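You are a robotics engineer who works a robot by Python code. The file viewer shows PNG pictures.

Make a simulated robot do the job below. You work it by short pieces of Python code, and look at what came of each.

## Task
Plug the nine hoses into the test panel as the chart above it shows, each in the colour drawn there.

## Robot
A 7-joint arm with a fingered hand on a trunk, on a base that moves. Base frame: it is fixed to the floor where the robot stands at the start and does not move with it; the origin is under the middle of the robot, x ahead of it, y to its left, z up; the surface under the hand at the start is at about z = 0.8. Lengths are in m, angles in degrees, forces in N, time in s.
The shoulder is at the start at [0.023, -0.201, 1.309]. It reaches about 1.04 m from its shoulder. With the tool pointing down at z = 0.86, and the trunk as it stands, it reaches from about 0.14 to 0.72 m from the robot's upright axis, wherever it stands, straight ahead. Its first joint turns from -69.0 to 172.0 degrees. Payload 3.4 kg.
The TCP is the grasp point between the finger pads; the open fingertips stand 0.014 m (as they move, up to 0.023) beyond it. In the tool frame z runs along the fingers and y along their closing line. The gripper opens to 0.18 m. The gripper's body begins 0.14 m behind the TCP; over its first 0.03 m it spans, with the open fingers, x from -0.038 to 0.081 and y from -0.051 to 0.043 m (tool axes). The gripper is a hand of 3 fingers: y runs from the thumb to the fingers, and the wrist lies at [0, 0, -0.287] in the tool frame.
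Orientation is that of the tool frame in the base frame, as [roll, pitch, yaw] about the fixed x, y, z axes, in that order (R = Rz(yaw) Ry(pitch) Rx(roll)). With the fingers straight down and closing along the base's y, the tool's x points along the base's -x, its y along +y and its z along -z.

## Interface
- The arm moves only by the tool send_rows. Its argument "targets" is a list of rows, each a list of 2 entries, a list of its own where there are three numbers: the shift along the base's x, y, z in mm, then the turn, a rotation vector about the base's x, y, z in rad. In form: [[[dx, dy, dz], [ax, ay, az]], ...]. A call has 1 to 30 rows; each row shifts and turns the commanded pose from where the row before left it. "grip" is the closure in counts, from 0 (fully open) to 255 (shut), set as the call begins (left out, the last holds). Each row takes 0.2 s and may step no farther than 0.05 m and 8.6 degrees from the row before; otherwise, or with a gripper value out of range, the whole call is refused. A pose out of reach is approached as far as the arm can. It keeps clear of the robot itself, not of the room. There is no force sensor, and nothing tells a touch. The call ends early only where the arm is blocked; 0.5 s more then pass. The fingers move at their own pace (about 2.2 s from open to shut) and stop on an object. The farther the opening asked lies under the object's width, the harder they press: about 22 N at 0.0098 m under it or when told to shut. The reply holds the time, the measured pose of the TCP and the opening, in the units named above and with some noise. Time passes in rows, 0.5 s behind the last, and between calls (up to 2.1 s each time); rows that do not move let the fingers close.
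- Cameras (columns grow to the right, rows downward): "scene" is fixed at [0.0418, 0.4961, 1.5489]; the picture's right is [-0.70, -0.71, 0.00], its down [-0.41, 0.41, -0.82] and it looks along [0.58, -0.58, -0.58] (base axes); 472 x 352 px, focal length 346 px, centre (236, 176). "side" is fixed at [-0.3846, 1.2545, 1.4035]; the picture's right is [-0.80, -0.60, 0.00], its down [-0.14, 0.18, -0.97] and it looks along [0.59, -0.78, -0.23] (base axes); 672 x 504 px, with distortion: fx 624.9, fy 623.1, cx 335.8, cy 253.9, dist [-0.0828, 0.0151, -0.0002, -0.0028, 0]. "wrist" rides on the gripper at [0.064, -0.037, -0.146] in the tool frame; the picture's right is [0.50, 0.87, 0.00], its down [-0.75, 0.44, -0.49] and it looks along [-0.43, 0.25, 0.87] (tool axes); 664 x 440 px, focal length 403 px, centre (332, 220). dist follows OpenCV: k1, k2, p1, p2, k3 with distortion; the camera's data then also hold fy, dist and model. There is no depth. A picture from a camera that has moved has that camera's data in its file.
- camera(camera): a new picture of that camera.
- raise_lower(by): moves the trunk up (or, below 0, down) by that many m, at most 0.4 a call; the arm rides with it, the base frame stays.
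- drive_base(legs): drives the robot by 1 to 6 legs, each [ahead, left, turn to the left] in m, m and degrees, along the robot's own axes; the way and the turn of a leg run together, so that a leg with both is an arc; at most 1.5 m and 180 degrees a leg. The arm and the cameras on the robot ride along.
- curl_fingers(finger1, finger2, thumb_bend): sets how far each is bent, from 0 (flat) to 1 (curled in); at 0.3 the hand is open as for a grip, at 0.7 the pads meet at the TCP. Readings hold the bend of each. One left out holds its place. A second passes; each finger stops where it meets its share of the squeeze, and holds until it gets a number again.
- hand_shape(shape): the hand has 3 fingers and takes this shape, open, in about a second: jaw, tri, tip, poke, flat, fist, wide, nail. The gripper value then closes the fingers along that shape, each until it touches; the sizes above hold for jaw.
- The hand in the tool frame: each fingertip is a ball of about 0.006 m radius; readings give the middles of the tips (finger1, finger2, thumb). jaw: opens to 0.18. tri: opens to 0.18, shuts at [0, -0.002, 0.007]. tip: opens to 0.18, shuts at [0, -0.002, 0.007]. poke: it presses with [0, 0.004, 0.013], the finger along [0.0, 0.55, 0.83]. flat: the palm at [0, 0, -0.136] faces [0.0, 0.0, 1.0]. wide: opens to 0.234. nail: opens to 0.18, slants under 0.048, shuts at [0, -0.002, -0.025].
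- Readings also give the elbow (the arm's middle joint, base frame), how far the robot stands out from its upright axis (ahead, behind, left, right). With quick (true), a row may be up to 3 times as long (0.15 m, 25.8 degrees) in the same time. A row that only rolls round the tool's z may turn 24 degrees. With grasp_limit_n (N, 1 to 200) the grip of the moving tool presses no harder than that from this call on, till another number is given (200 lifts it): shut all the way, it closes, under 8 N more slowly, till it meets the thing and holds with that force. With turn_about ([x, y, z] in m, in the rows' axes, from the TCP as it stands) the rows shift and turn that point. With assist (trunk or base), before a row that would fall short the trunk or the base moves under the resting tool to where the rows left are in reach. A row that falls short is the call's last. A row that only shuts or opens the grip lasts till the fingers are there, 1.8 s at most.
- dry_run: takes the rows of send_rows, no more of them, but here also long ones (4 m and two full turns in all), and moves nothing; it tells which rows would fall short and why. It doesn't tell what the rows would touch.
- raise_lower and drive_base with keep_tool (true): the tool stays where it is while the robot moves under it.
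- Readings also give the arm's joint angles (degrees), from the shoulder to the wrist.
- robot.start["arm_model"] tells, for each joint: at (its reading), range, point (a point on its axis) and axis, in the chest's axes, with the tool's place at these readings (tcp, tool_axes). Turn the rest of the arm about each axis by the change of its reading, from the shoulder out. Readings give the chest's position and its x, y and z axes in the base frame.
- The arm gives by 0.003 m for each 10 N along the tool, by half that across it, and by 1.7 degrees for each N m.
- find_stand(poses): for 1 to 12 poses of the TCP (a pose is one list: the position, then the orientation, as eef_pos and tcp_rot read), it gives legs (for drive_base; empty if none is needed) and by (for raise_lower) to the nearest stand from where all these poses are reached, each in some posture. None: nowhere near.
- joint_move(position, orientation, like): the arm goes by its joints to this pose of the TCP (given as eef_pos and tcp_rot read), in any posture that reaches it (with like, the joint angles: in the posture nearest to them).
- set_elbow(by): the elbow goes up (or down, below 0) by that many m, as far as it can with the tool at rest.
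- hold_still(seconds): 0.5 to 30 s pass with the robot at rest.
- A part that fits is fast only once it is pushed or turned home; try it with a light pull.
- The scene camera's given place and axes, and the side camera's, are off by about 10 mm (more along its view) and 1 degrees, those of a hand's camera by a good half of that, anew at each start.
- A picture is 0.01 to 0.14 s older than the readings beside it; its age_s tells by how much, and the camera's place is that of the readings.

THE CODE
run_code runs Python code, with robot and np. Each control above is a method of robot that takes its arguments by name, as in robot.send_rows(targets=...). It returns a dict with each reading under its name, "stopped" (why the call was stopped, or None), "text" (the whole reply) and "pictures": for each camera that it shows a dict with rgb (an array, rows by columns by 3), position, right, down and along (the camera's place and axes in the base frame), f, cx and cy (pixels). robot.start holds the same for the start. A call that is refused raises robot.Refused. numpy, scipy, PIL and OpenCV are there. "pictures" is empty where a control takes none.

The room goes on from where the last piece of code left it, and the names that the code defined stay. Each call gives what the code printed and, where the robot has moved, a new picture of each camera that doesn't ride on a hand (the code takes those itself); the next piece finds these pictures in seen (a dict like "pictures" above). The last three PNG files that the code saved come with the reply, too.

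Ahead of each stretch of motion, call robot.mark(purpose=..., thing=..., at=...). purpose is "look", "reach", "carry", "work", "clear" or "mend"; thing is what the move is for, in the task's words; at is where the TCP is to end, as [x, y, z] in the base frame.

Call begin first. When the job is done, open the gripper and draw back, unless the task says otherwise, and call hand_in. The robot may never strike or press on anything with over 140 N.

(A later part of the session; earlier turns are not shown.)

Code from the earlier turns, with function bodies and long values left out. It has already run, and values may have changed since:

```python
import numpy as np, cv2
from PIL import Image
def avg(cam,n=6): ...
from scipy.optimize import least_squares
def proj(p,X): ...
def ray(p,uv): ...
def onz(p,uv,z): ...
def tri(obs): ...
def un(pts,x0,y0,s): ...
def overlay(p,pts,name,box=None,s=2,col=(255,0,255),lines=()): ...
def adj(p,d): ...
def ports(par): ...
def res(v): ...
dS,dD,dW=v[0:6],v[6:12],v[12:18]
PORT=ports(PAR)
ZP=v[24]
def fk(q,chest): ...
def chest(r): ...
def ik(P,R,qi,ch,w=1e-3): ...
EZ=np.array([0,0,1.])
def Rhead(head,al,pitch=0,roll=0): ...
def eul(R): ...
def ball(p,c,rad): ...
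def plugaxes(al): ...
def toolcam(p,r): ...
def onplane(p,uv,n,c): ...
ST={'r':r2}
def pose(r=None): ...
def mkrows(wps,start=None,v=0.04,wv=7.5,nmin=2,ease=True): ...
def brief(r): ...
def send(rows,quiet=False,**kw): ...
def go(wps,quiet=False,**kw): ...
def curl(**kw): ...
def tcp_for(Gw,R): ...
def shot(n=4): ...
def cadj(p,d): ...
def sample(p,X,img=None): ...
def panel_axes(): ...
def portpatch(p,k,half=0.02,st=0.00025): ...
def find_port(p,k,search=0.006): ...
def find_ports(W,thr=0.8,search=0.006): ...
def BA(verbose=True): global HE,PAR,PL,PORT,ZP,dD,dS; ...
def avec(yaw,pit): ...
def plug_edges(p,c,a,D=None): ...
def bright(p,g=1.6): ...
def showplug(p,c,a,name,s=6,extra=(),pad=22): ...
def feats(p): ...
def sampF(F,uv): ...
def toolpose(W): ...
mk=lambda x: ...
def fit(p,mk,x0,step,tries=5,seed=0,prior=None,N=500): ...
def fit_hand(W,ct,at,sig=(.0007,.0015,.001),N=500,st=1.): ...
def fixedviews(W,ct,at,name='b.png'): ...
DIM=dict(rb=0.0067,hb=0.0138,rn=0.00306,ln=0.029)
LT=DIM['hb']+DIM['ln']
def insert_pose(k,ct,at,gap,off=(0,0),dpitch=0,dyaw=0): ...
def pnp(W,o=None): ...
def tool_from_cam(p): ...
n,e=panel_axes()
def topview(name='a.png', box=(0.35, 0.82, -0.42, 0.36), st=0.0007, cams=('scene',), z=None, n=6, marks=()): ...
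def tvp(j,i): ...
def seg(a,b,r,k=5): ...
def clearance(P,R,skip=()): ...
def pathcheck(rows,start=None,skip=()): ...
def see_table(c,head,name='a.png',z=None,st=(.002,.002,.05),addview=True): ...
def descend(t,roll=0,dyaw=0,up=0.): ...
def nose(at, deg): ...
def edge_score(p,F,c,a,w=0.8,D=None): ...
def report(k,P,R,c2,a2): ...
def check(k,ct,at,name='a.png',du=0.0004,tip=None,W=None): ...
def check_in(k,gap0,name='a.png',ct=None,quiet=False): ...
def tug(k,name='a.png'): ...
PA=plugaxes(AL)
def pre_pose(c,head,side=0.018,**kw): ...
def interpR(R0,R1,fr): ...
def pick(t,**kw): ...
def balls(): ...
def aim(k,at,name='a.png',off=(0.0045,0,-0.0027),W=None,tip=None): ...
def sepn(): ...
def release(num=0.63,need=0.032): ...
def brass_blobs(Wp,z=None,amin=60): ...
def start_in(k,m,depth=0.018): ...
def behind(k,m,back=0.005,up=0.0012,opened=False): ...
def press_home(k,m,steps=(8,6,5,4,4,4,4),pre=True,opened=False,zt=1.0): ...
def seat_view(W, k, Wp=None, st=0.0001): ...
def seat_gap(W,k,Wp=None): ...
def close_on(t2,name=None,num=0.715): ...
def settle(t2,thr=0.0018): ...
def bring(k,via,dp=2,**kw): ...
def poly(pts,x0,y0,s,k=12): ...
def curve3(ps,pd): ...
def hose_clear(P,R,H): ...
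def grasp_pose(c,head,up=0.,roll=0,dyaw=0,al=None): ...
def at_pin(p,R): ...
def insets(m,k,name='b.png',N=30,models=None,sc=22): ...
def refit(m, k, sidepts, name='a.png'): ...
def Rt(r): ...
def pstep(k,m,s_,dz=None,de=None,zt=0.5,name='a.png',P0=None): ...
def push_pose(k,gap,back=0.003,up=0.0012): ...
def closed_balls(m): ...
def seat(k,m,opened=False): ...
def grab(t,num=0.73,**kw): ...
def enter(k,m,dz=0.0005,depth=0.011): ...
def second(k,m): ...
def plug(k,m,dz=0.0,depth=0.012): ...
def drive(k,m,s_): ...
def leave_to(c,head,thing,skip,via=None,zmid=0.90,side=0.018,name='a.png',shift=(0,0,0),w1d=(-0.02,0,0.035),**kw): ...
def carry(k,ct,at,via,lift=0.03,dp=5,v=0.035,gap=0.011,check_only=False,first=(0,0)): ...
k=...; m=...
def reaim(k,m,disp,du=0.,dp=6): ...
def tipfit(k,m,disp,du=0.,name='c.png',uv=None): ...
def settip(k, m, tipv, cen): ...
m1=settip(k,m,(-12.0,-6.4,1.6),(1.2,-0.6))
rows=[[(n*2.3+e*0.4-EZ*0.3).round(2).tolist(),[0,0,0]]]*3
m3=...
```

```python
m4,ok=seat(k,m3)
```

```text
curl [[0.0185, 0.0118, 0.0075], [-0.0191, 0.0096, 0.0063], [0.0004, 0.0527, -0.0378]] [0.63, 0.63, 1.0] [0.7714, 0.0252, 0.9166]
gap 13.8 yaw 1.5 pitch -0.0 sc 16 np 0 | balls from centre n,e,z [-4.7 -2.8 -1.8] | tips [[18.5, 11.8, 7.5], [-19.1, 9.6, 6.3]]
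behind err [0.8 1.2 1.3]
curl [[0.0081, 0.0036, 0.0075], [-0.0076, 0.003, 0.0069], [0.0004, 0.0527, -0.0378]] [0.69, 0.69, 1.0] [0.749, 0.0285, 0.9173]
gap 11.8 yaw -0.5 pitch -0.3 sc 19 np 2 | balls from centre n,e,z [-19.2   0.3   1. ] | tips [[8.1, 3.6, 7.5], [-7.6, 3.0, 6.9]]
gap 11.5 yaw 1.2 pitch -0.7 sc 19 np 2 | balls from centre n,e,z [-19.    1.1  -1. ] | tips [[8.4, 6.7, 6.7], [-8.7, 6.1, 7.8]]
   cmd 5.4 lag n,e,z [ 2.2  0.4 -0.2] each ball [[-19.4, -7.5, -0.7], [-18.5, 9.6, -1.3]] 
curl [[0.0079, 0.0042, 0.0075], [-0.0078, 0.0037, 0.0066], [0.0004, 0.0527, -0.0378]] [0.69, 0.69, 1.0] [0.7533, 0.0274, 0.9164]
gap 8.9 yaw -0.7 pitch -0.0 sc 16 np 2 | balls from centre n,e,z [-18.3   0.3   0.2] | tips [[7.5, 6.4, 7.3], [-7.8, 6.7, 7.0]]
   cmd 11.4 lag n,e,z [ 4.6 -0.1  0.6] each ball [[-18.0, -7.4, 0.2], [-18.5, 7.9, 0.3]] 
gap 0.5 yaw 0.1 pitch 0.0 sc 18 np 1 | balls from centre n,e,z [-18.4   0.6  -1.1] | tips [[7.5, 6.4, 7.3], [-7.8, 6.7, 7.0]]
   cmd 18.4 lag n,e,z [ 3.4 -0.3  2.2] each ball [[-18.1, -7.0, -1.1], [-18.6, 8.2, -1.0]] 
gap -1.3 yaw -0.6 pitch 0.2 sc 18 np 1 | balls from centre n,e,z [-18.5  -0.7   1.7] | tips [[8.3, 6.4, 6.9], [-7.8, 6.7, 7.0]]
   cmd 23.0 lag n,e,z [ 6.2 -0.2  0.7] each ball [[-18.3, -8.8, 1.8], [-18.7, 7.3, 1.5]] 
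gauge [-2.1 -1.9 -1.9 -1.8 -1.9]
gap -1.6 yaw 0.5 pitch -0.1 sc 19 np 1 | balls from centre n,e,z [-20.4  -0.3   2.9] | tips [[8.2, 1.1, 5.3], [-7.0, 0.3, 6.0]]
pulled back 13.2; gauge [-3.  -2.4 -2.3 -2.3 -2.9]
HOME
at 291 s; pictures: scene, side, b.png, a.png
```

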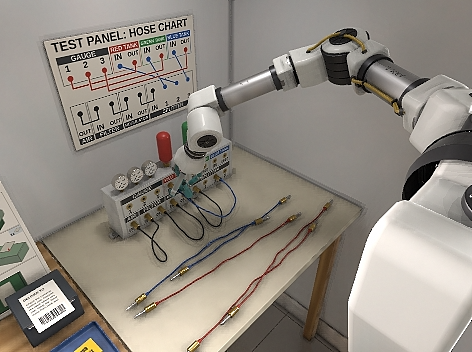

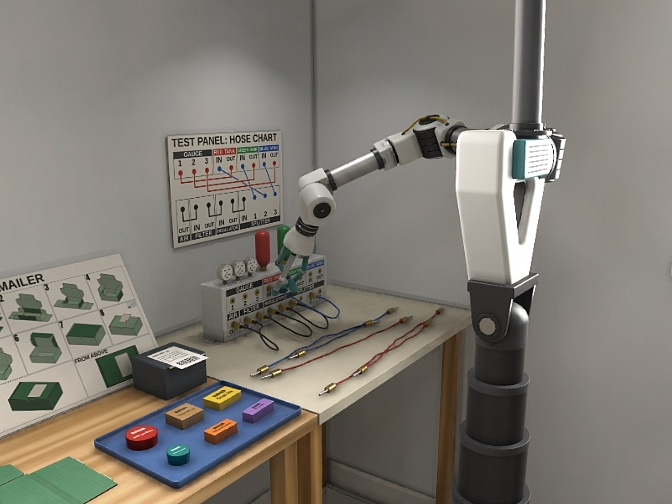

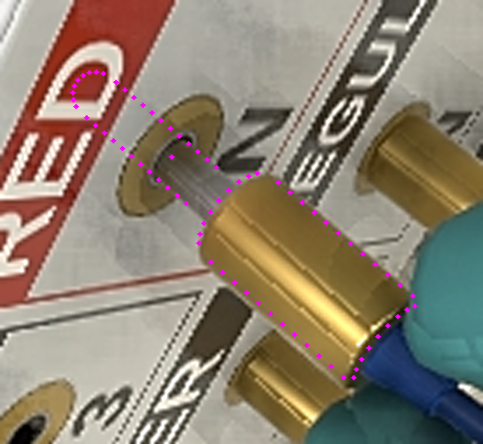

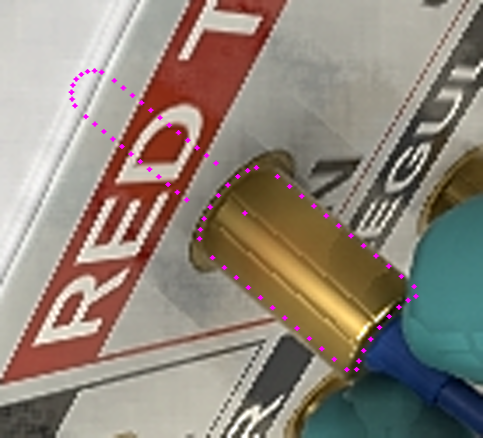

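```python
topview('a.png',box=(0.46,0.82,-0.34,0.36),st=0.0006,cams=('scene','side'),n=12)
```

```text
at 291 s; pictures: a.png
```

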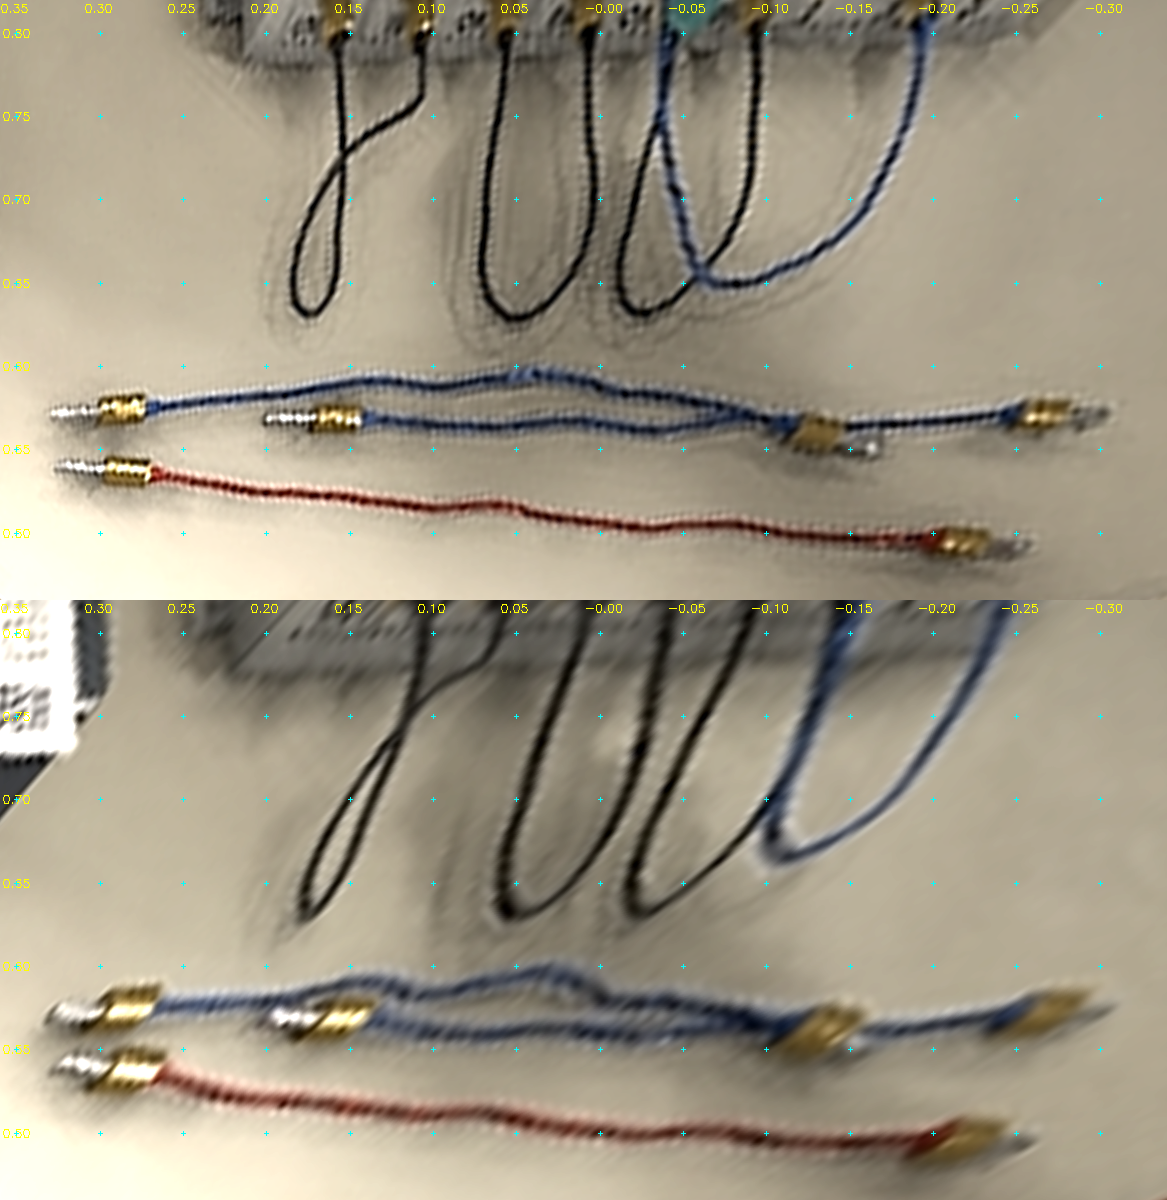

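```python
t=leave_to((0.559,-0.129),-104,'blue hose',('T4',),via=[((0.65,-0.03,0.945),0.45)],w1d=(-0.02,0,0.03))
```

```text
at grasp {'panel': 164, 'tanks': 178, 'gauges': 186, 'plugs': 120}
clearance mm {'panel': 38, 'tanks': 58, 'gauges': 55, 'plugs': 61}
16 every row is in reach
curl [[0.017, 0.0104, 0.0068], [-0.0172, 0.0107, 0.0068], [0.0004, 0.0527, -0.0378]] [0.64, 0.64, 1.0] [0.7606, 0.0299, 0.9164]
t 296.7 pos [0.5438, -0.1165, 0.8623] rot [-150.0, -0.1, 166.0] stopped None 
  tips [[0.017, 0.0104, 0.0068], [-0.0172, 0.0107, 0.0068], [0.0004, 0.0527, -0.0378]] [0.64, 0.64, 1.0] 
  q [91.5, 34.0, -119.6, 85.8, -99.4, 88.7, 158.1] elbow [0.4081, -0.2285, 1.2953]
plug [ 0.5628 -0.1311  0.8076] head -102.4 score 31.4 ports 0 tool [ 0.5434 -0.1153  0.8612] read [ 0.5438 -0.1165  0.8623]
at 297 s; pictures: scene, side, a.png
```

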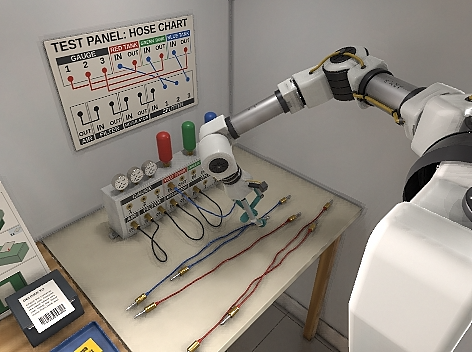

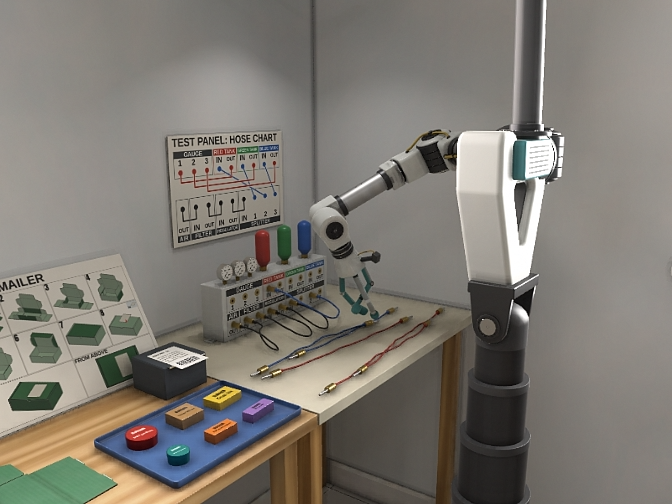

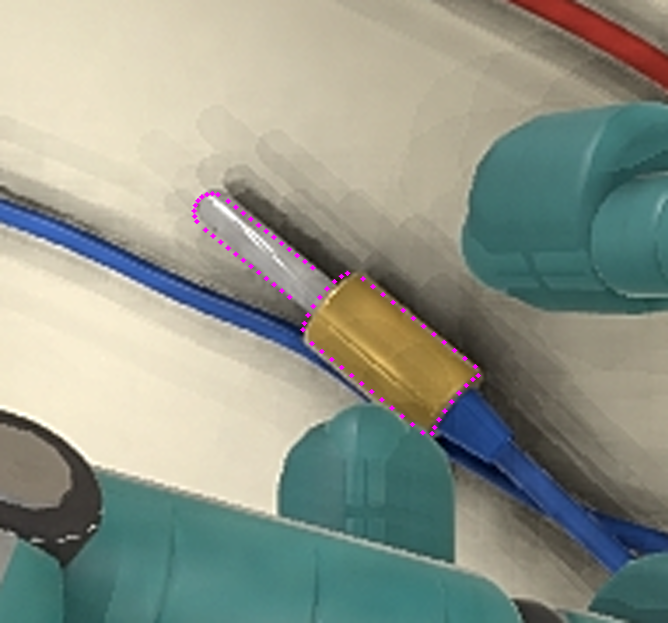

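```python
print(grab(t,up=0.0003))
```

```text
down: err [-0.1  1.   0.2] [[0.0171, 0.0081, 0.0068], [-0.0176, 0.0079, 0.0068]] None
plug [ 0.5625 -0.1304  0.8076] head -103.8 score 32.9 ports 0 tool [ 0.5627 -0.1278  0.8176] read [ 0.5629 -0.1292  0.8184]
barrel centre from pinch f,l,u [ 5.6  0.4 -0.2] yaw in hand -1.5
curl [[0.0105, 0.0062, 0.0066], [-0.0124, 0.0055, 0.0074], [0.0004, 0.0527, -0.0378]] [0.67, 0.67, 1.0] [0.562, -0.1303, 0.8165]
shift f,l,u mm [-0.06 -0.3   0.19] yaw,pitch [ 1.6 -0. ] from [-1.5 -0.2] score 29.0
sep 22.9 centre from balls f,l,u [ 5.6 -0.3 -0.5] balls z 0.8079
True
at 299 s; pictures: scene, side, a.png, b.png
```

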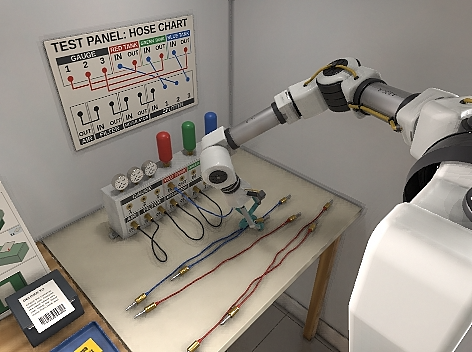

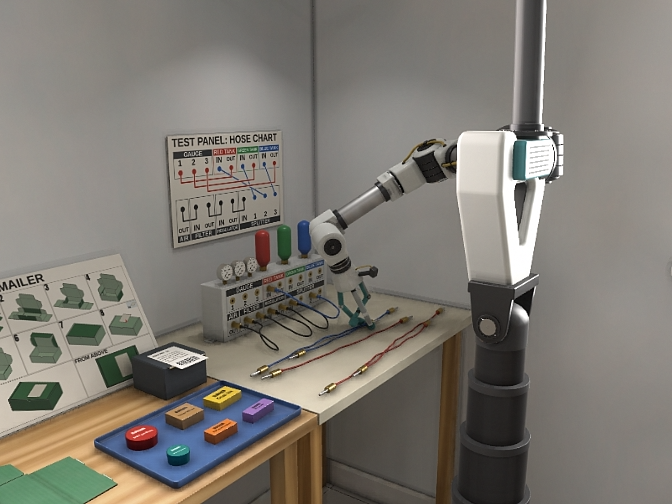

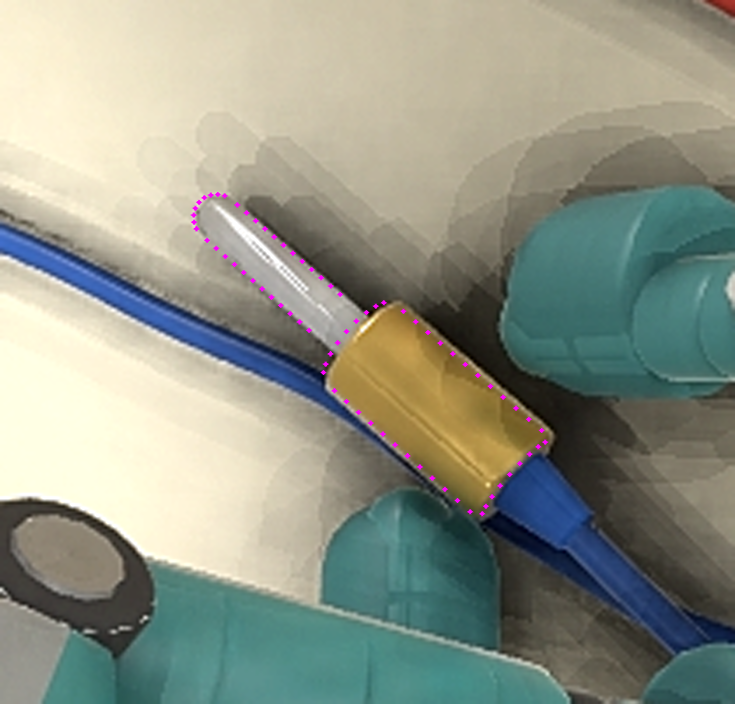

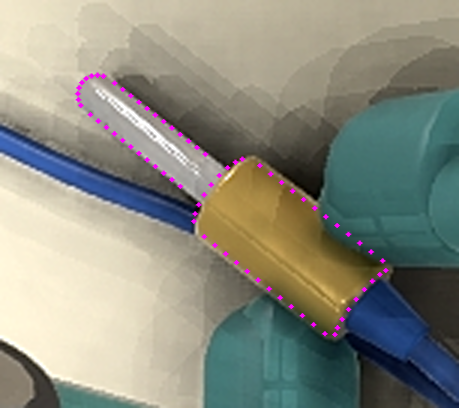

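```python
k='B7'; robot.mark(purpose='carry',thing=ST['thing'],at=(PORT[k]+[-0.055,0,0.01]).round(3).tolist())
send([[[0,0,8.],[0,0,0]],[[0,0,14.],[0,0,0]],[[2,0,10.],[0,0,0]]])
W=shot(5); Image.fromarray(np.clip(W['rgb'][40:330,150:480]*1.3,0,255).astype(np.uint8)).resize((990,870),Image.BICUBIC).save('a.png')
```

```text
t 300.4 pos [0.5657, -0.1305, 0.8492] rot [-149.8, 0.1, 167.6] stopped None 
  tips [[0.0112, 0.0073, 0.0065], [-0.0118, 0.0082, 0.0085], [0.0004, 0.0527, -0.0378]] [0.67, 0.66, 1.0] 
  q [90.0, 33.6, -119.4, 81.3, -101.0, 87.1, 153.7] elbow [0.4067, -0.2274, 1.2863]
at 300 s; pictures: scene, side, a.png
```

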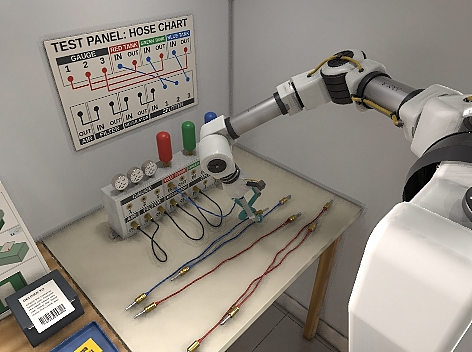

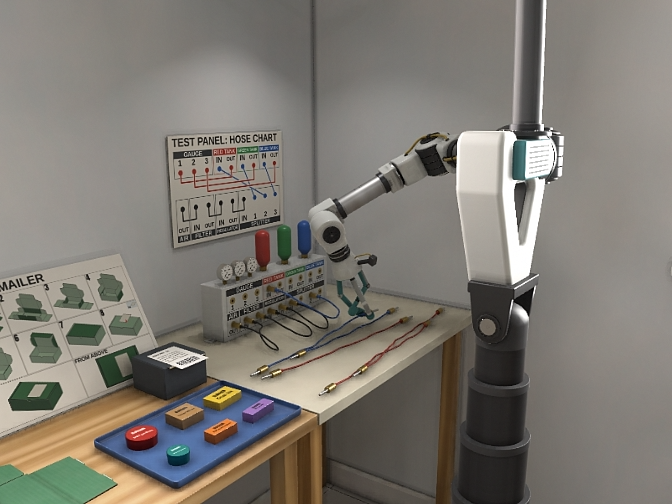

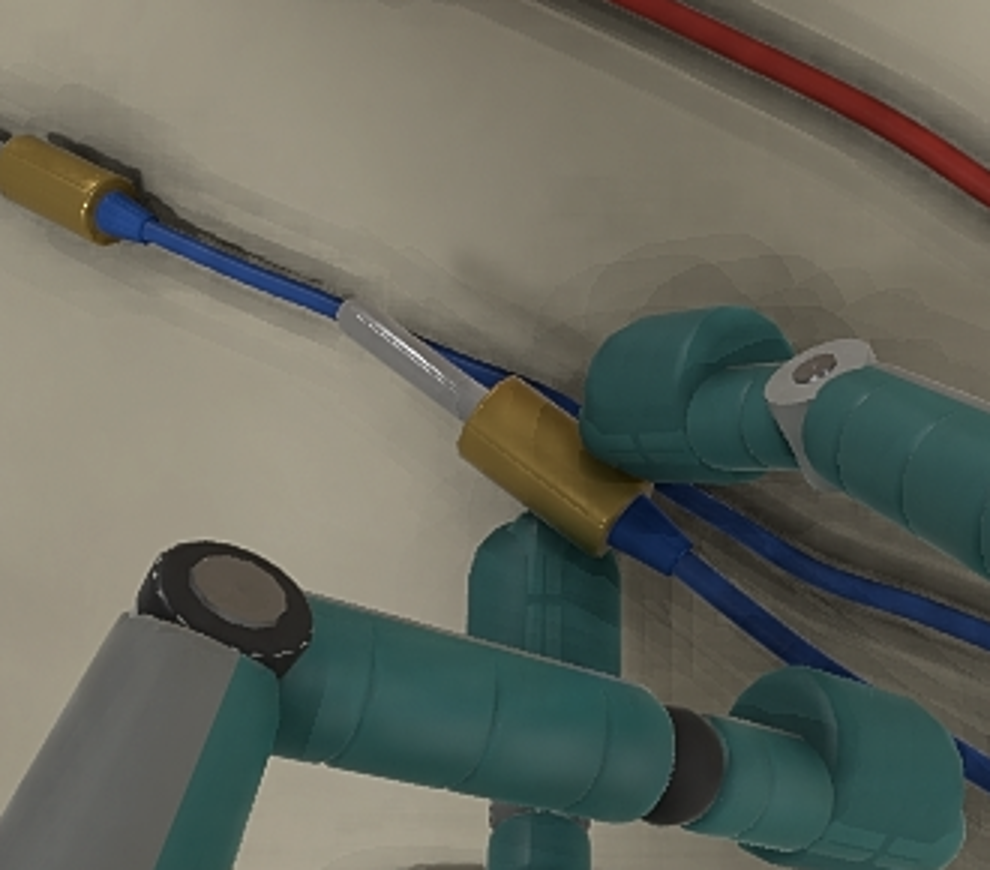

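```python
m=bring(k,[((0.635,-0.135,0.872),0.55)],lift=0.010,first=(0.012,0),dp=3)
```

```text
clearance mm {'panel': 48, 'tanks': 72, 'gauges': 180, 'plugs': 24}
16 every row is in reach
t 304.1 pos [0.7391, -0.1174, 0.8523] rot [-153.2, 0.1, -89.4] stopped None 
  tips [[0.0109, 0.0076, 0.0068], [-0.0118, 0.0082, 0.0085], [0.0004, 0.0527, -0.0378]] [0.67, 0.66, 1.0] 
  q [92.3, 45.3, -121.9, 78.2, -103.2, 38.5, 44.0] elbow [0.3638, -0.2909, 1.304]
ports 4 shift f,l,u mm [-0.44  0.2   0.03] yaw,pitch in hand [ 2.3 -2.4] score 26.7
 tip n,e,z [-16.1   1.9  -5.2] centre e,z 1.1 -1.2 yaw 1.0 pitch -5.4
box [220 101] x4.5
at 304 s; pictures: scene, side, c.png
```

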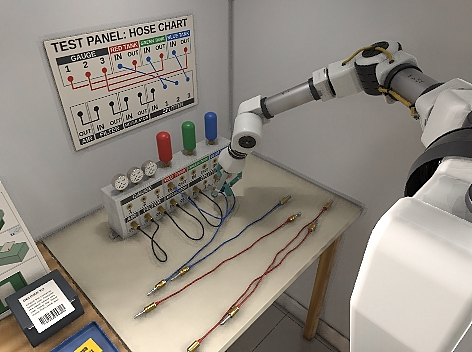

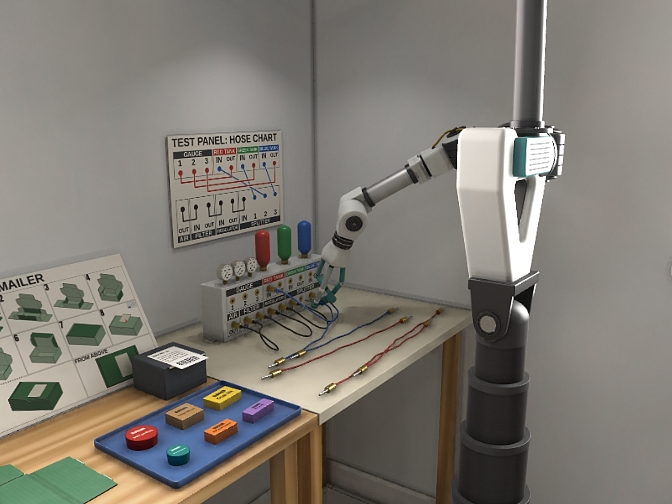

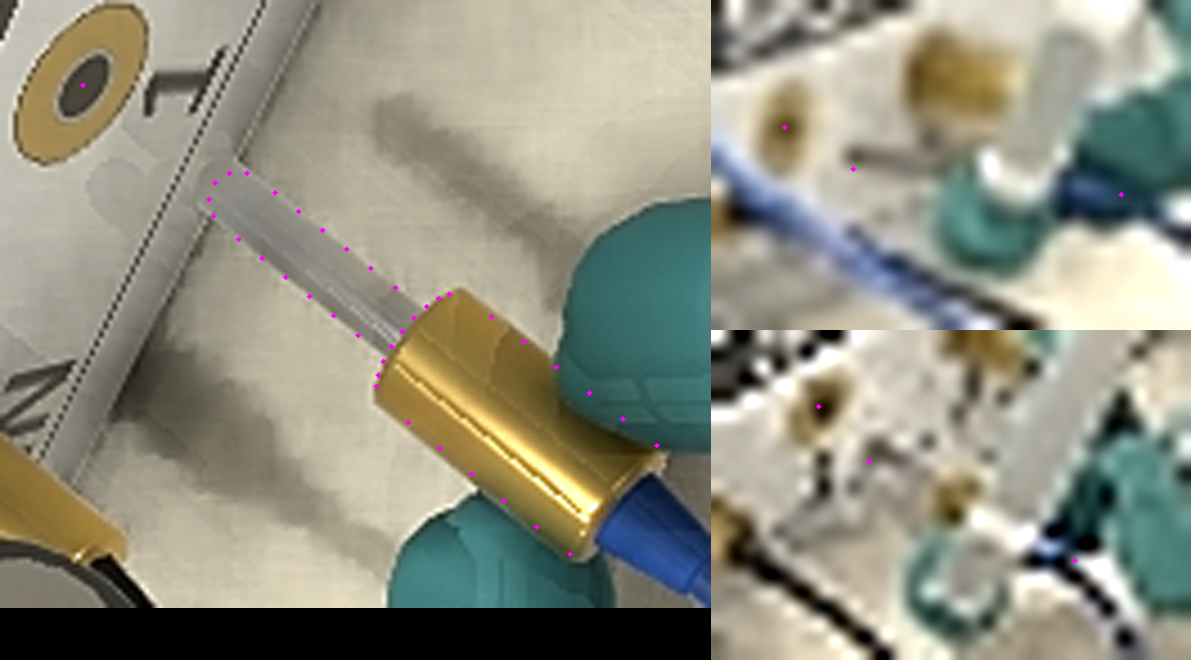

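```python
m1=reaim(k,m,(224,187),du=0.0003,dp=5)
```

```text
ports 4 shift f,l,u mm [ 0.5  -0.02  0.04] yaw,pitch in hand [0.1 1.6] score 23.5
 tip n,e,z [-15.4   0.3  -1.9] centre e,z 1.1 -0.9 yaw -1.1 pitch -1.4
box [220 101] x4.5
at 304 s; pictures: c.png
```

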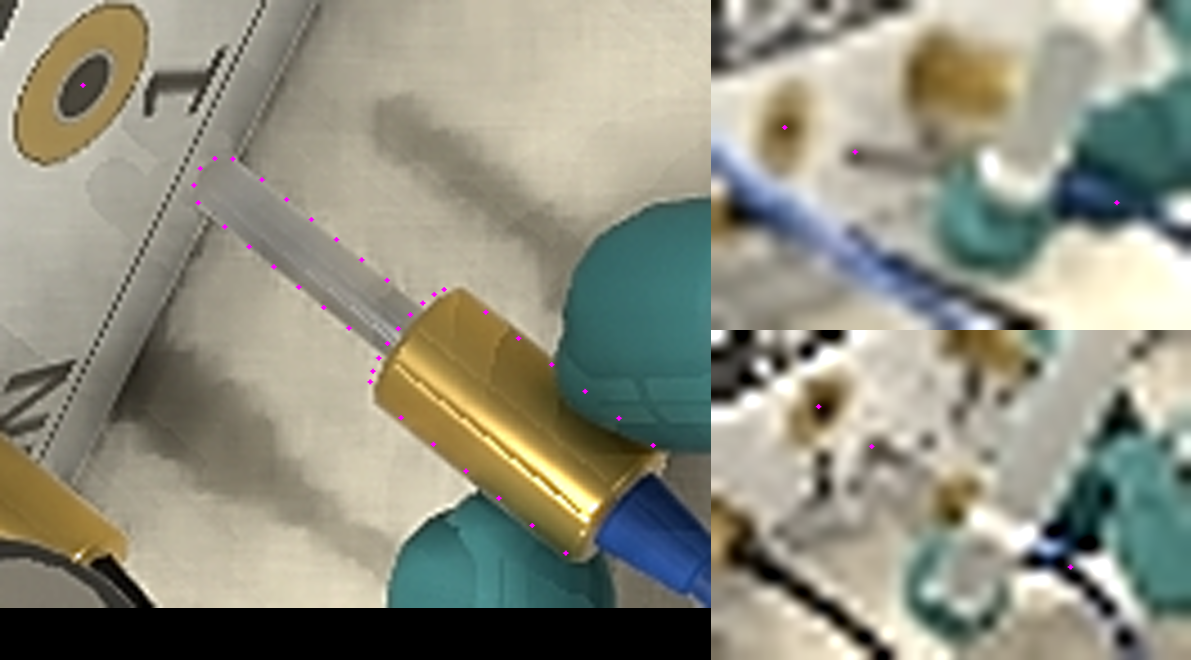

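```python
m4,ok=plug(k,m1,dz=-0.0002,depth=0.011)
```

```text
clearance mm {'panel': 26, 'tanks': 51, 'gauges': 168, 'plugs': 11}
gap 20.1 yaw 1.8 pitch -0.7 sc 19 np 5 | balls from centre n,e,z [-5.4  0.6 -0.7] | tips [[10.9, 7.6, 6.8], [-12.9, 8.7, 8.3]]
hand err [-1.6 -1.4 -0.4] None
curl [[0.0092, 0.0047, 0.0063], [-0.0119, 0.0038, 0.0068], [0.0004, 0.0527, -0.0378]] [0.68, 0.67, 1.0] [0.7642, -0.118, 0.8512]
clearance mm {'panel': 17, 'tanks': 42, 'gauges': 164, 'plugs': 7}
gap 11.0 yaw 1.3 pitch 0.3 sc 17 np 5 | balls from centre n,e,z [-4.4  0.1  0.8] | tips [[10.8, 4.8, 5.2], [-12.4, 5.5, 6.8]]
curl [[0.0199, 0.012, 0.0065], [-0.0196, 0.0107, 0.0068], [0.0004, 0.0527, -0.0378]] [0.63, 0.63, 1.0] [0.7772, -0.1177, 0.8484]
gap 11.4 yaw 1.7 pitch -0.1 sc 19 np 4 | balls from centre n,e,z [-4.7 -0.2 -2.6] | tips [[19.9, 12.0, 6.5], [-19.6, 10.7, 6.8]]
behind err [ 1.7  1.7 -0.5]
curl [[0.0081, 0.0044, 0.0076], [-0.009, 0.0043, 0.008], [0.0004, 0.0527, -0.0378]] [0.69, 0.69, 1.0] [0.7563, -0.1165, 0.8506]
gap 11.6 yaw -0.5 pitch -0.6 sc 18 np 4 | balls from centre n,e,z [-18.2   0.9  -0.4] | tips [[8.1, 4.4, 7.6], [-9.0, 4.3, 8.0]]
gap 11.6 yaw -0.3 pitch -1.0 sc 17 np 4 | balls from centre n,e,z [-17.8   0.6  -1.4] | tips [[8.0, 6.2, 8.0], [-9.1, 5.9, 8.1]]
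   cmd 4.4 lag n,e,z [ 2.7 -0.1  0.5] each ball [[-18.0, -8.0, -1.5], [-17.7, 9.1, -1.4]] 
curl [[0.0082, 0.004, 0.0073], [-0.0077, 0.0034, 0.0065], [0.0004, 0.0527, -0.0378]] [0.69, 0.69, 1.0] [0.7575, -0.1158, 0.8495]
gap 9.2 yaw 0.5 pitch -0.1 sc 17 np 4 | balls from centre n,e,z [-17.7   0.4   0.8] | tips [[8.1, 5.9, 6.6], [-8.7, 5.2, 7.4]]
   cmd 10.4 lag n,e,z [6.  0.1 1.5] each ball [[-18.2, -8.0, 1.0], [-17.2, 8.8, 0.6]] 
gap 2.5 yaw 0.7 pitch 0.2 sc 19 np 4 | balls from centre n,e,z [-18.4  -0.3   0.9] | tips [[8.1, 7.3, 7.5], [-8.4, 7.0, 7.0]]
   cmd 17.4 lag n,e,z [5.8 0.7 0.4] each ball [[-18.4, -8.6, 0.6], [-18.4, 7.9, 1.2]] 
gap -1.1 yaw 1.3 pitch -0.0 sc 19 np 4 | balls from centre n,e,z [-17.7   0.1  -0.1] | tips [[8.1, 7.3, 7.5], [-8.4, 7.0, 7.0]]
   cmd 21.7 lag n,e,z [5.7 0.5 1.1] each ball [[-17.7, -8.2, -0.4], [-17.7, 8.3, 0.2]] 
gauge [-1.6 -1.8 -1.7 -1.8 -1.9]
gap -1.4 yaw 0.0 pitch -0.4 sc 20 np 3 | balls from centre n,e,z [-19.5   0.3   4.5] | tips [[6.7, -0.1, 6.0], [-5.9, -0.4, 6.8]]
pulled back 13.3; gauge [-2.3 -2.2 -2.1 -2.1 -2.2]
HOME
at 317 s; pictures: scene, side, b.png, a.png
```

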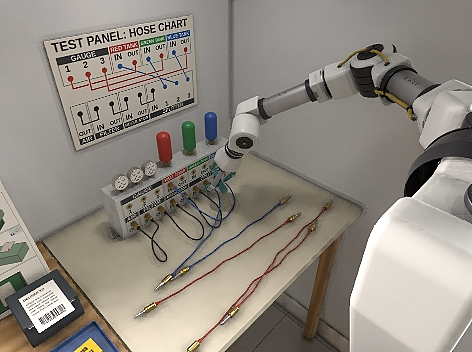

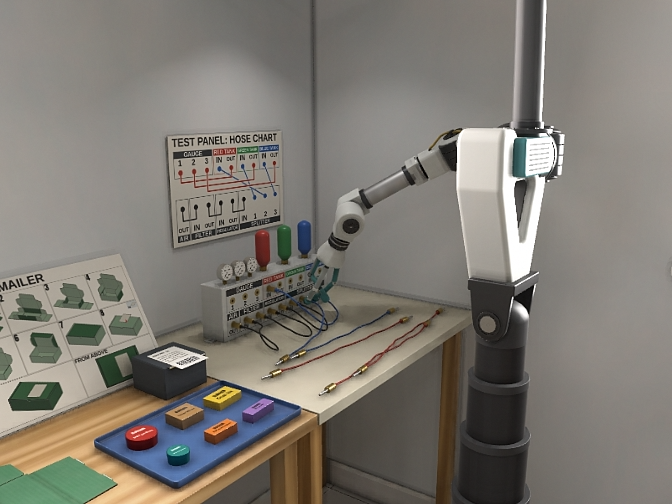

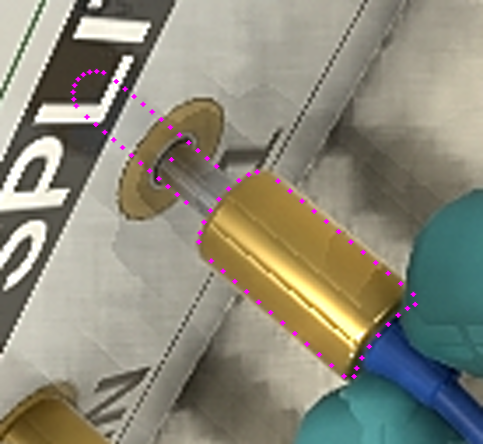

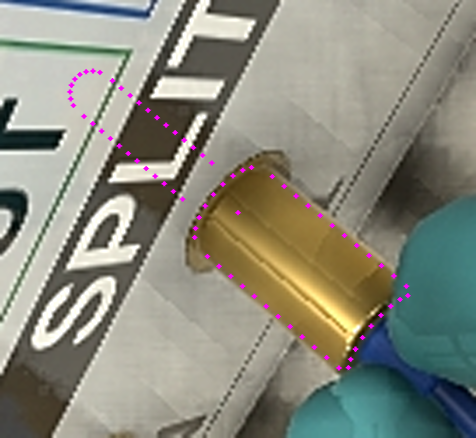

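```python
W=shot(12); Wp,o=pnp(W); print(list(o))
ks=['B7','B8','B6']
Image.fromarray(np.concatenate([seat_view(W,kk,Wp) for kk in ks],0)).resize((750,1080),Image.BICUBIC).save('b.png')
topview('a.png',box=(0.46,0.82,-0.34,0.36),st=0.0006,cams=('scene','side'),n=12)
```

```text
['T5', 'T6', 'T7']
at 317 s; pictures: b.png, a.png
```

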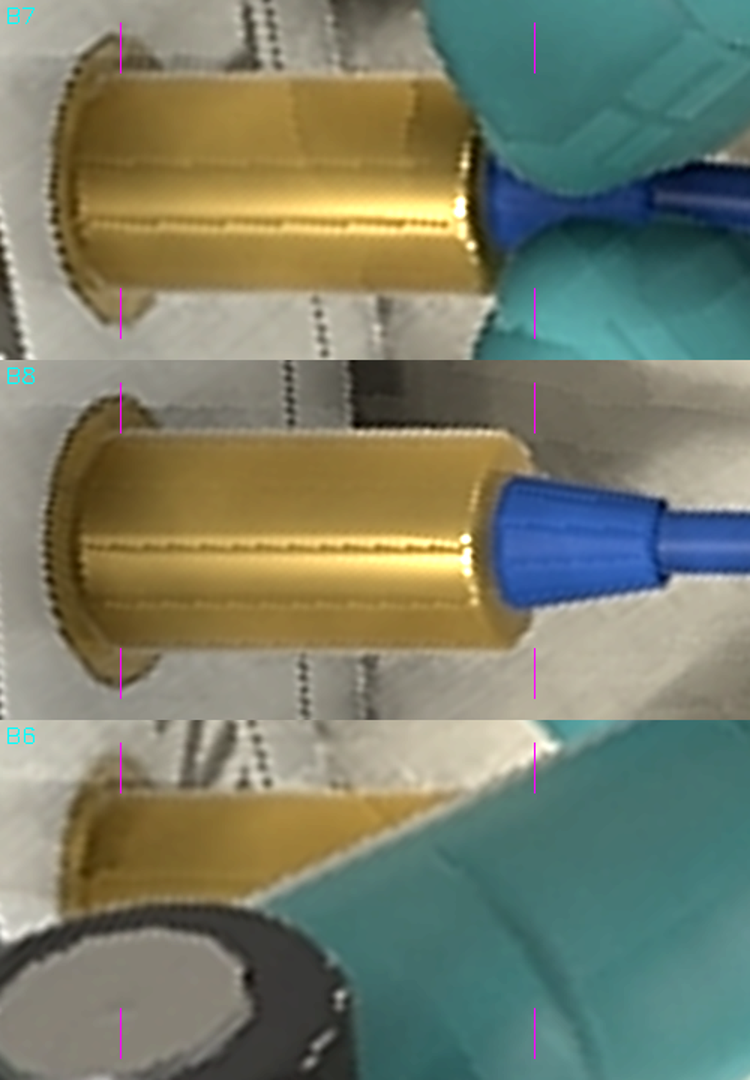

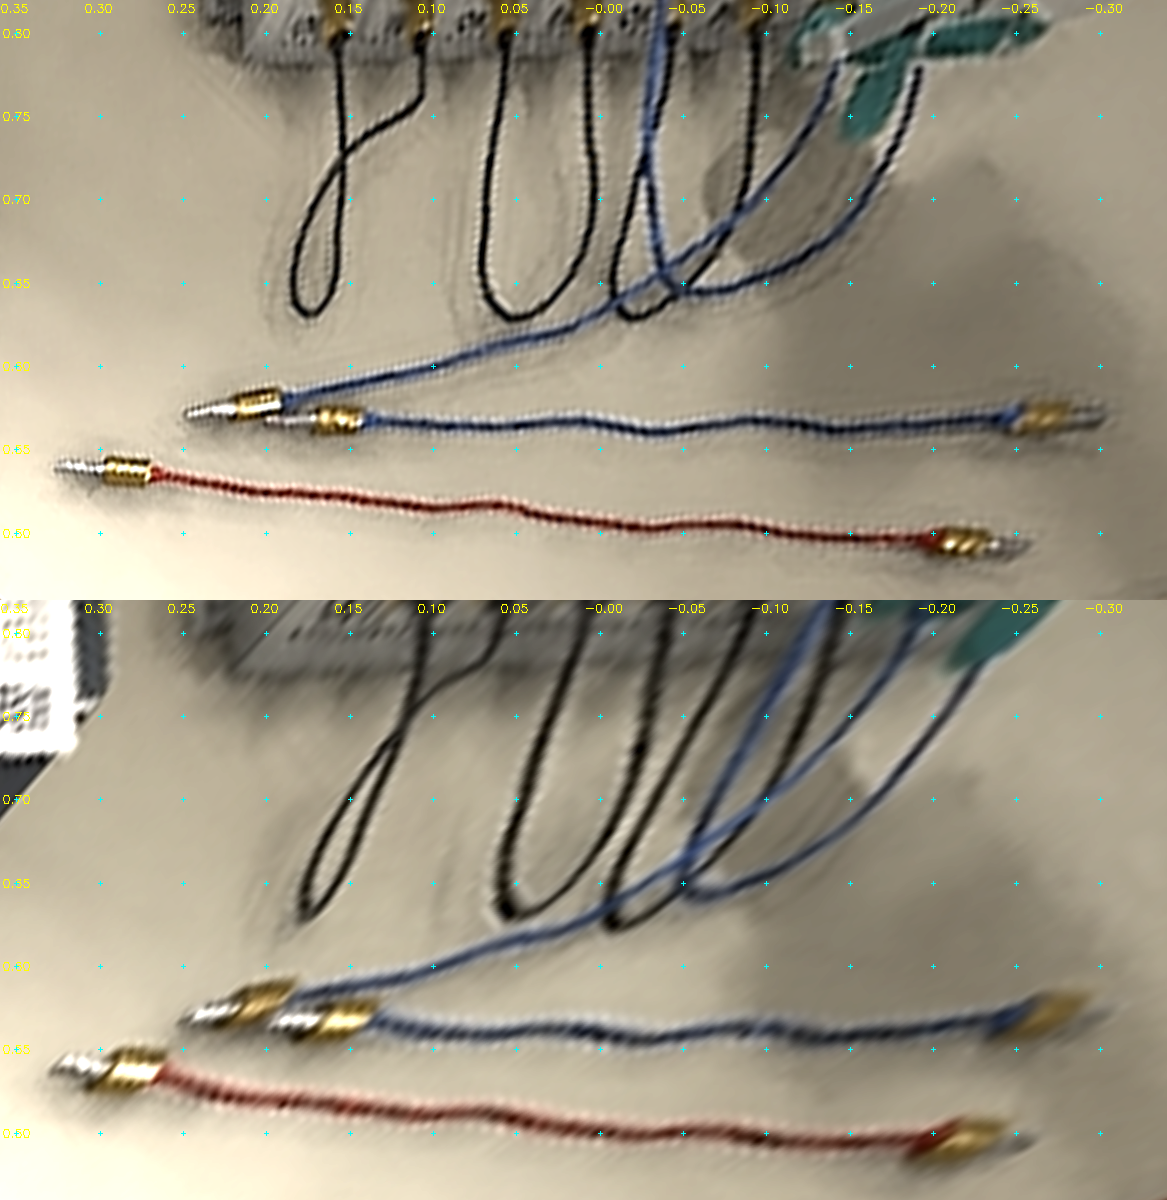

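```python
t=leave_to((0.579,0.211),99,'blue hose',('B7',),via=[((0.66,-0.07,0.935),0.15),((0.61,0.06,0.93),0.55)],w1d=(-0.015,0,0.04))
if t:
    mk=lambda x:(np.array([x[0],x[1],ZP]),avec(x[2],0))
    x,sc=fit(t['Wp'],mk,[0.569,0.159,np.radians(90)],(.002,.002,.05)); print(x[:2],np.degrees(x[2]),sc); showplug(t['Wp'],*mk(x),'b.png',3.5,pad=55)
```

```text
at grasp {'panel': 118, 'tanks': 177, 'gauges': 130, 'plugs': 97}
clearance mm {'panel': 32, 'tanks': 56, 'gauges': 111, 'plugs': 16}
16 every row is in reach
curl [[0.0171, 0.0097, 0.0072], [-0.0181, 0.0092, 0.0069], [0.0004, 0.0527, -0.0378]] [0.64, 0.64, 1.0] [0.7631, -0.1152, 0.8516]
t 323.1 pos [0.602, 0.2022, 0.8604] rot [-149.5, -0.1, 8.9] stopped None 
  tips [[0.0171, 0.0097, 0.0072], [-0.0168, 0.0089, 0.0074], [0.0004, 0.0527, -0.0378]] [0.64, 0.64, 1.0] 
  q [80.4, 29.9, -109.3, 75.5, -61.6, 48.4, -69.1] elbow [0.4137, -0.2037, 1.2325]
plug [0.5785 0.2074 0.8076] head 100.2 score 29.1 ports 0 tool [0.6009 0.2025 0.8588] read [0.602  0.2022 0.8604]
[0.56878214 0.15792777] 88.64451294893007 10.25944930360073
at 323 s; pictures: scene, side, a.png, b.png
```

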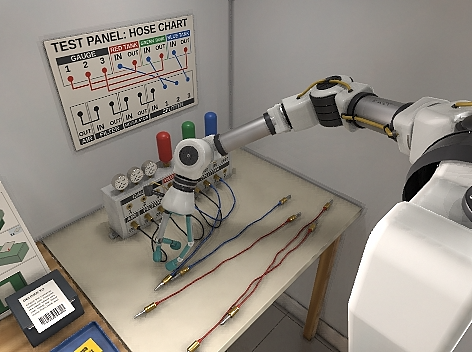

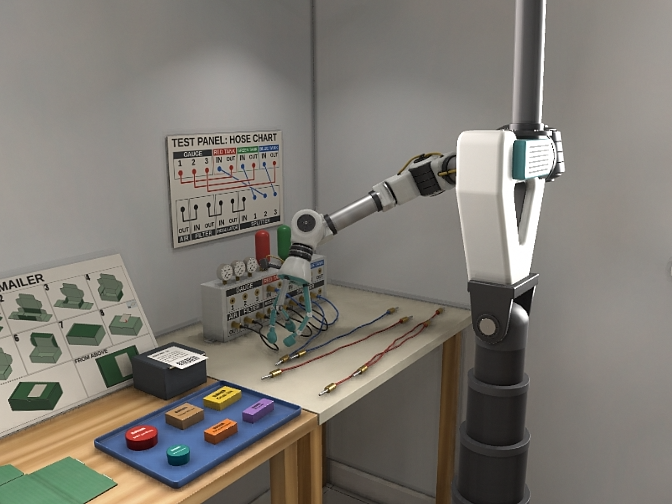

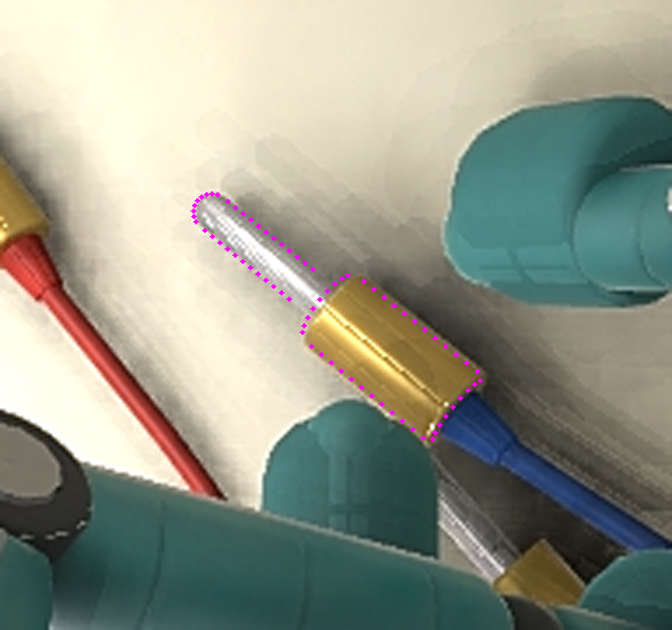

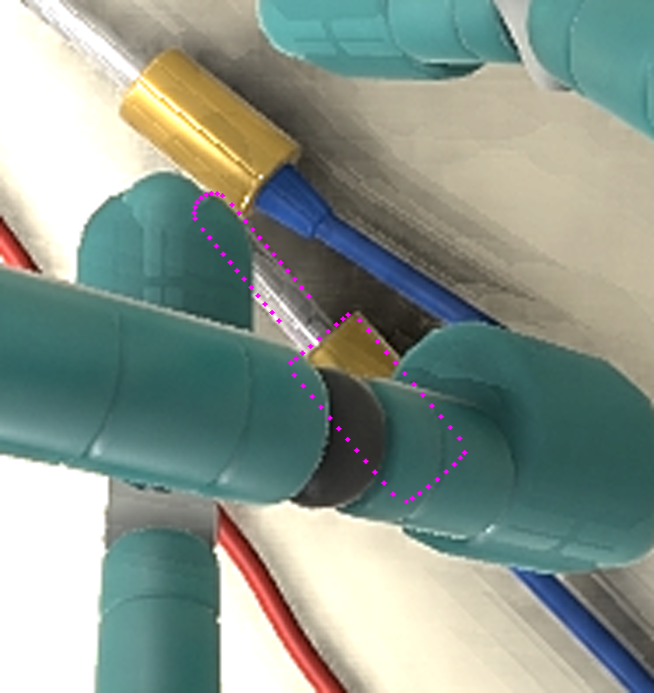

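```python
BACK=-0.002
ok=grab(t,up=-0.0003); BACK=0.004
if ok:
    k='T6'; m=bring(k,[((0.582,0.12,0.89),0.15),((0.60,0.0,0.935),0.55)],lift=0.03,first=(0.003,0),dp=3)
```

```text
down: err [-0.3 -1.9  0.7] [[0.0171, 0.0097, 0.0072], [-0.0168, 0.0089, 0.0074]] None
plug [0.5779 0.2064 0.8076] head 100.1 score 28.3 ports 0 tool [0.5769 0.2096 0.8192] read [0.5773 0.2105 0.8183]
barrel centre from pinch f,l,u [-0.2 -0.4 -1.8] yaw in hand 0.1
curl [[0.0129, 0.0024, 0.0077], [-0.0103, 0.0039, 0.006], [0.0004, 0.0527, -0.0378]] [0.68, 0.68, 1.0] [0.5771, 0.2134, 0.8136]
shift f,l,u mm [-6.11  0.1   0.09] yaw,pitch [ 3.5 -5.8] from [0.1 0. ] score 26.6
sep 23.3 centre from balls f,l,u [-8.1  0.1  0.1] balls z 0.8064
clearance mm {'panel': 43, 'tanks': 67, 'gauges': 123, 'plugs': 51}
17 every row is in reach
t 330.6 pos [0.7491, -0.0689, 0.9133] rot [-147.8, 0.2, -91.2] stopped None 
  tips [[0.0133, 0.0041, 0.007], [-0.0103, 0.0039, 0.006], [0.0004, 0.0527, -0.0378]] [0.67, 0.68, 1.0] 
  q [96.5, 44.3, -117.2, 86.8, -114.0, 45.9, 58.5] elbow [0.3685, -0.2823, 1.3245]
ports 2 shift f,l,u mm [-0.25 -0.16 -0.13] yaw,pitch in hand [ 3.1 -4.2] score 26.5
 tip n,e,z [-14.3  -1.6  -2.7] centre e,z -1.6 -1.4 yaw -0.0 pitch -1.9
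box [239 121] x4.5
at 331 s; pictures: scene, side, a.png, b.png, c.png
```

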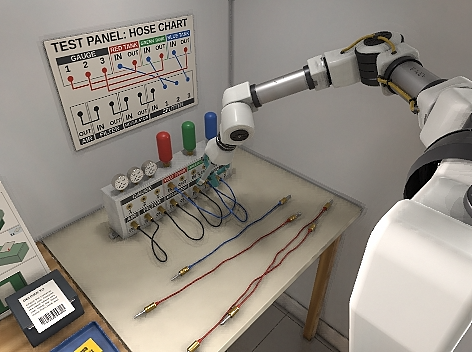

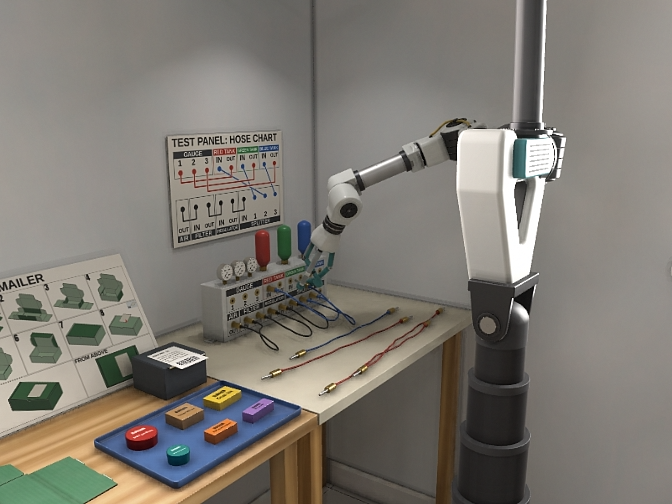

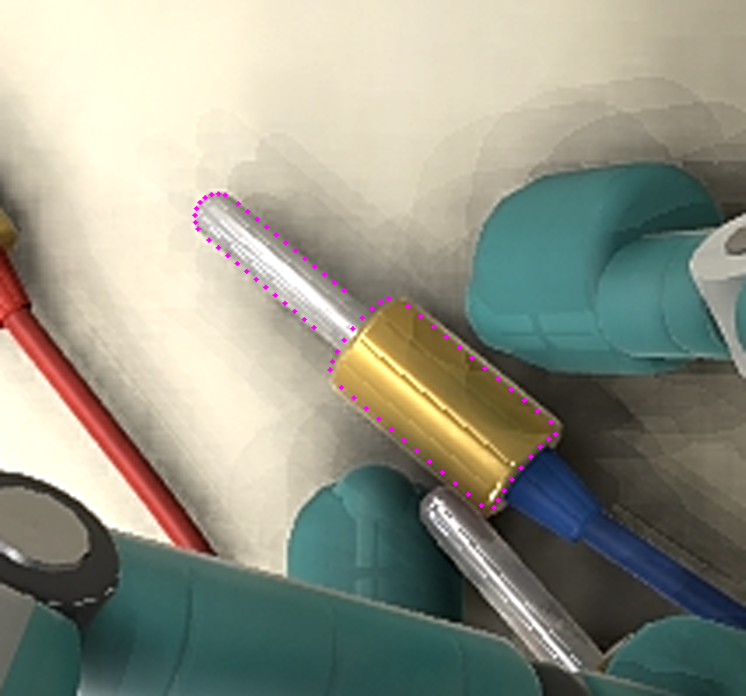

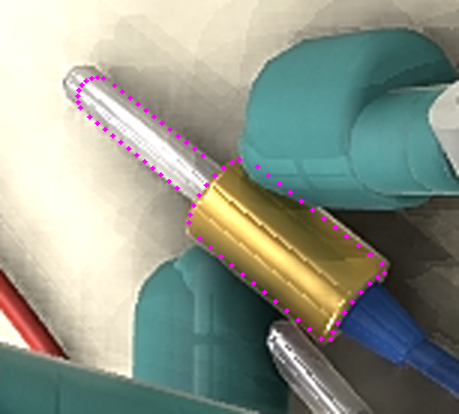

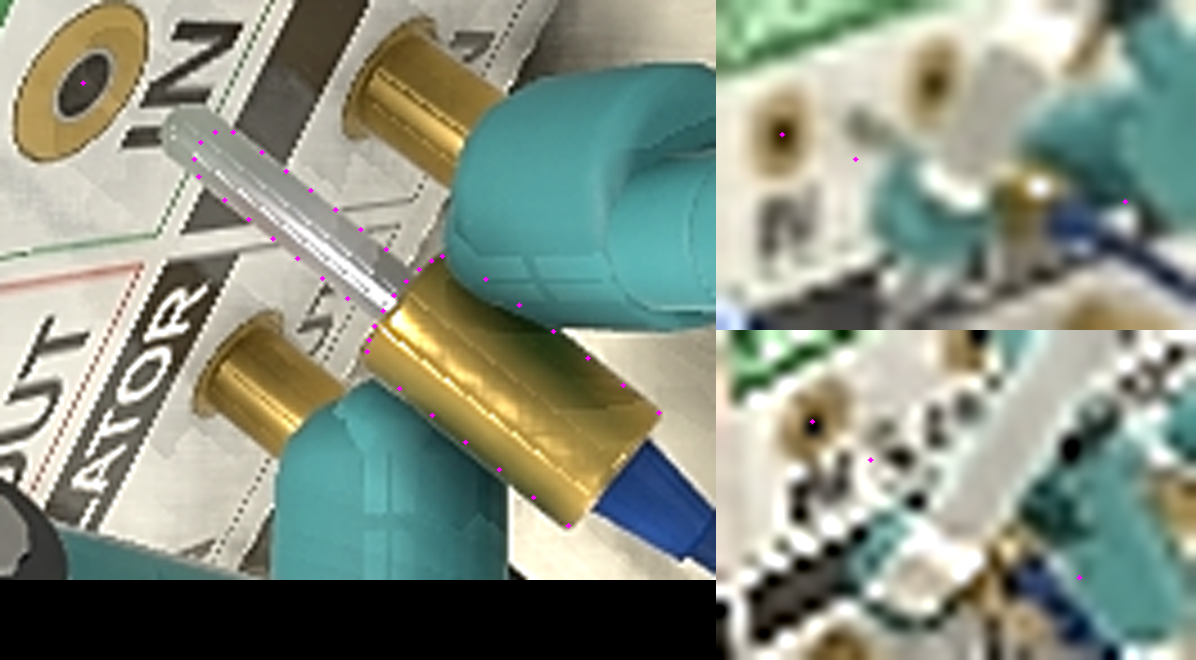

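```python
m1=reaim(k,m,(192,136),du=0.0,dp=11)
```

```text
ports 2 shift f,l,u mm [1.39 0.03 0.02] yaw,pitch in hand [-0.8  4.8] score 26.9
 tip n,e,z [-13.3  -4.5   4.1] centre e,z -1.6 -1.3 yaw -3.9 pitch 7.2
box [239 121] x4.5
at 331 s; pictures: c.png
```

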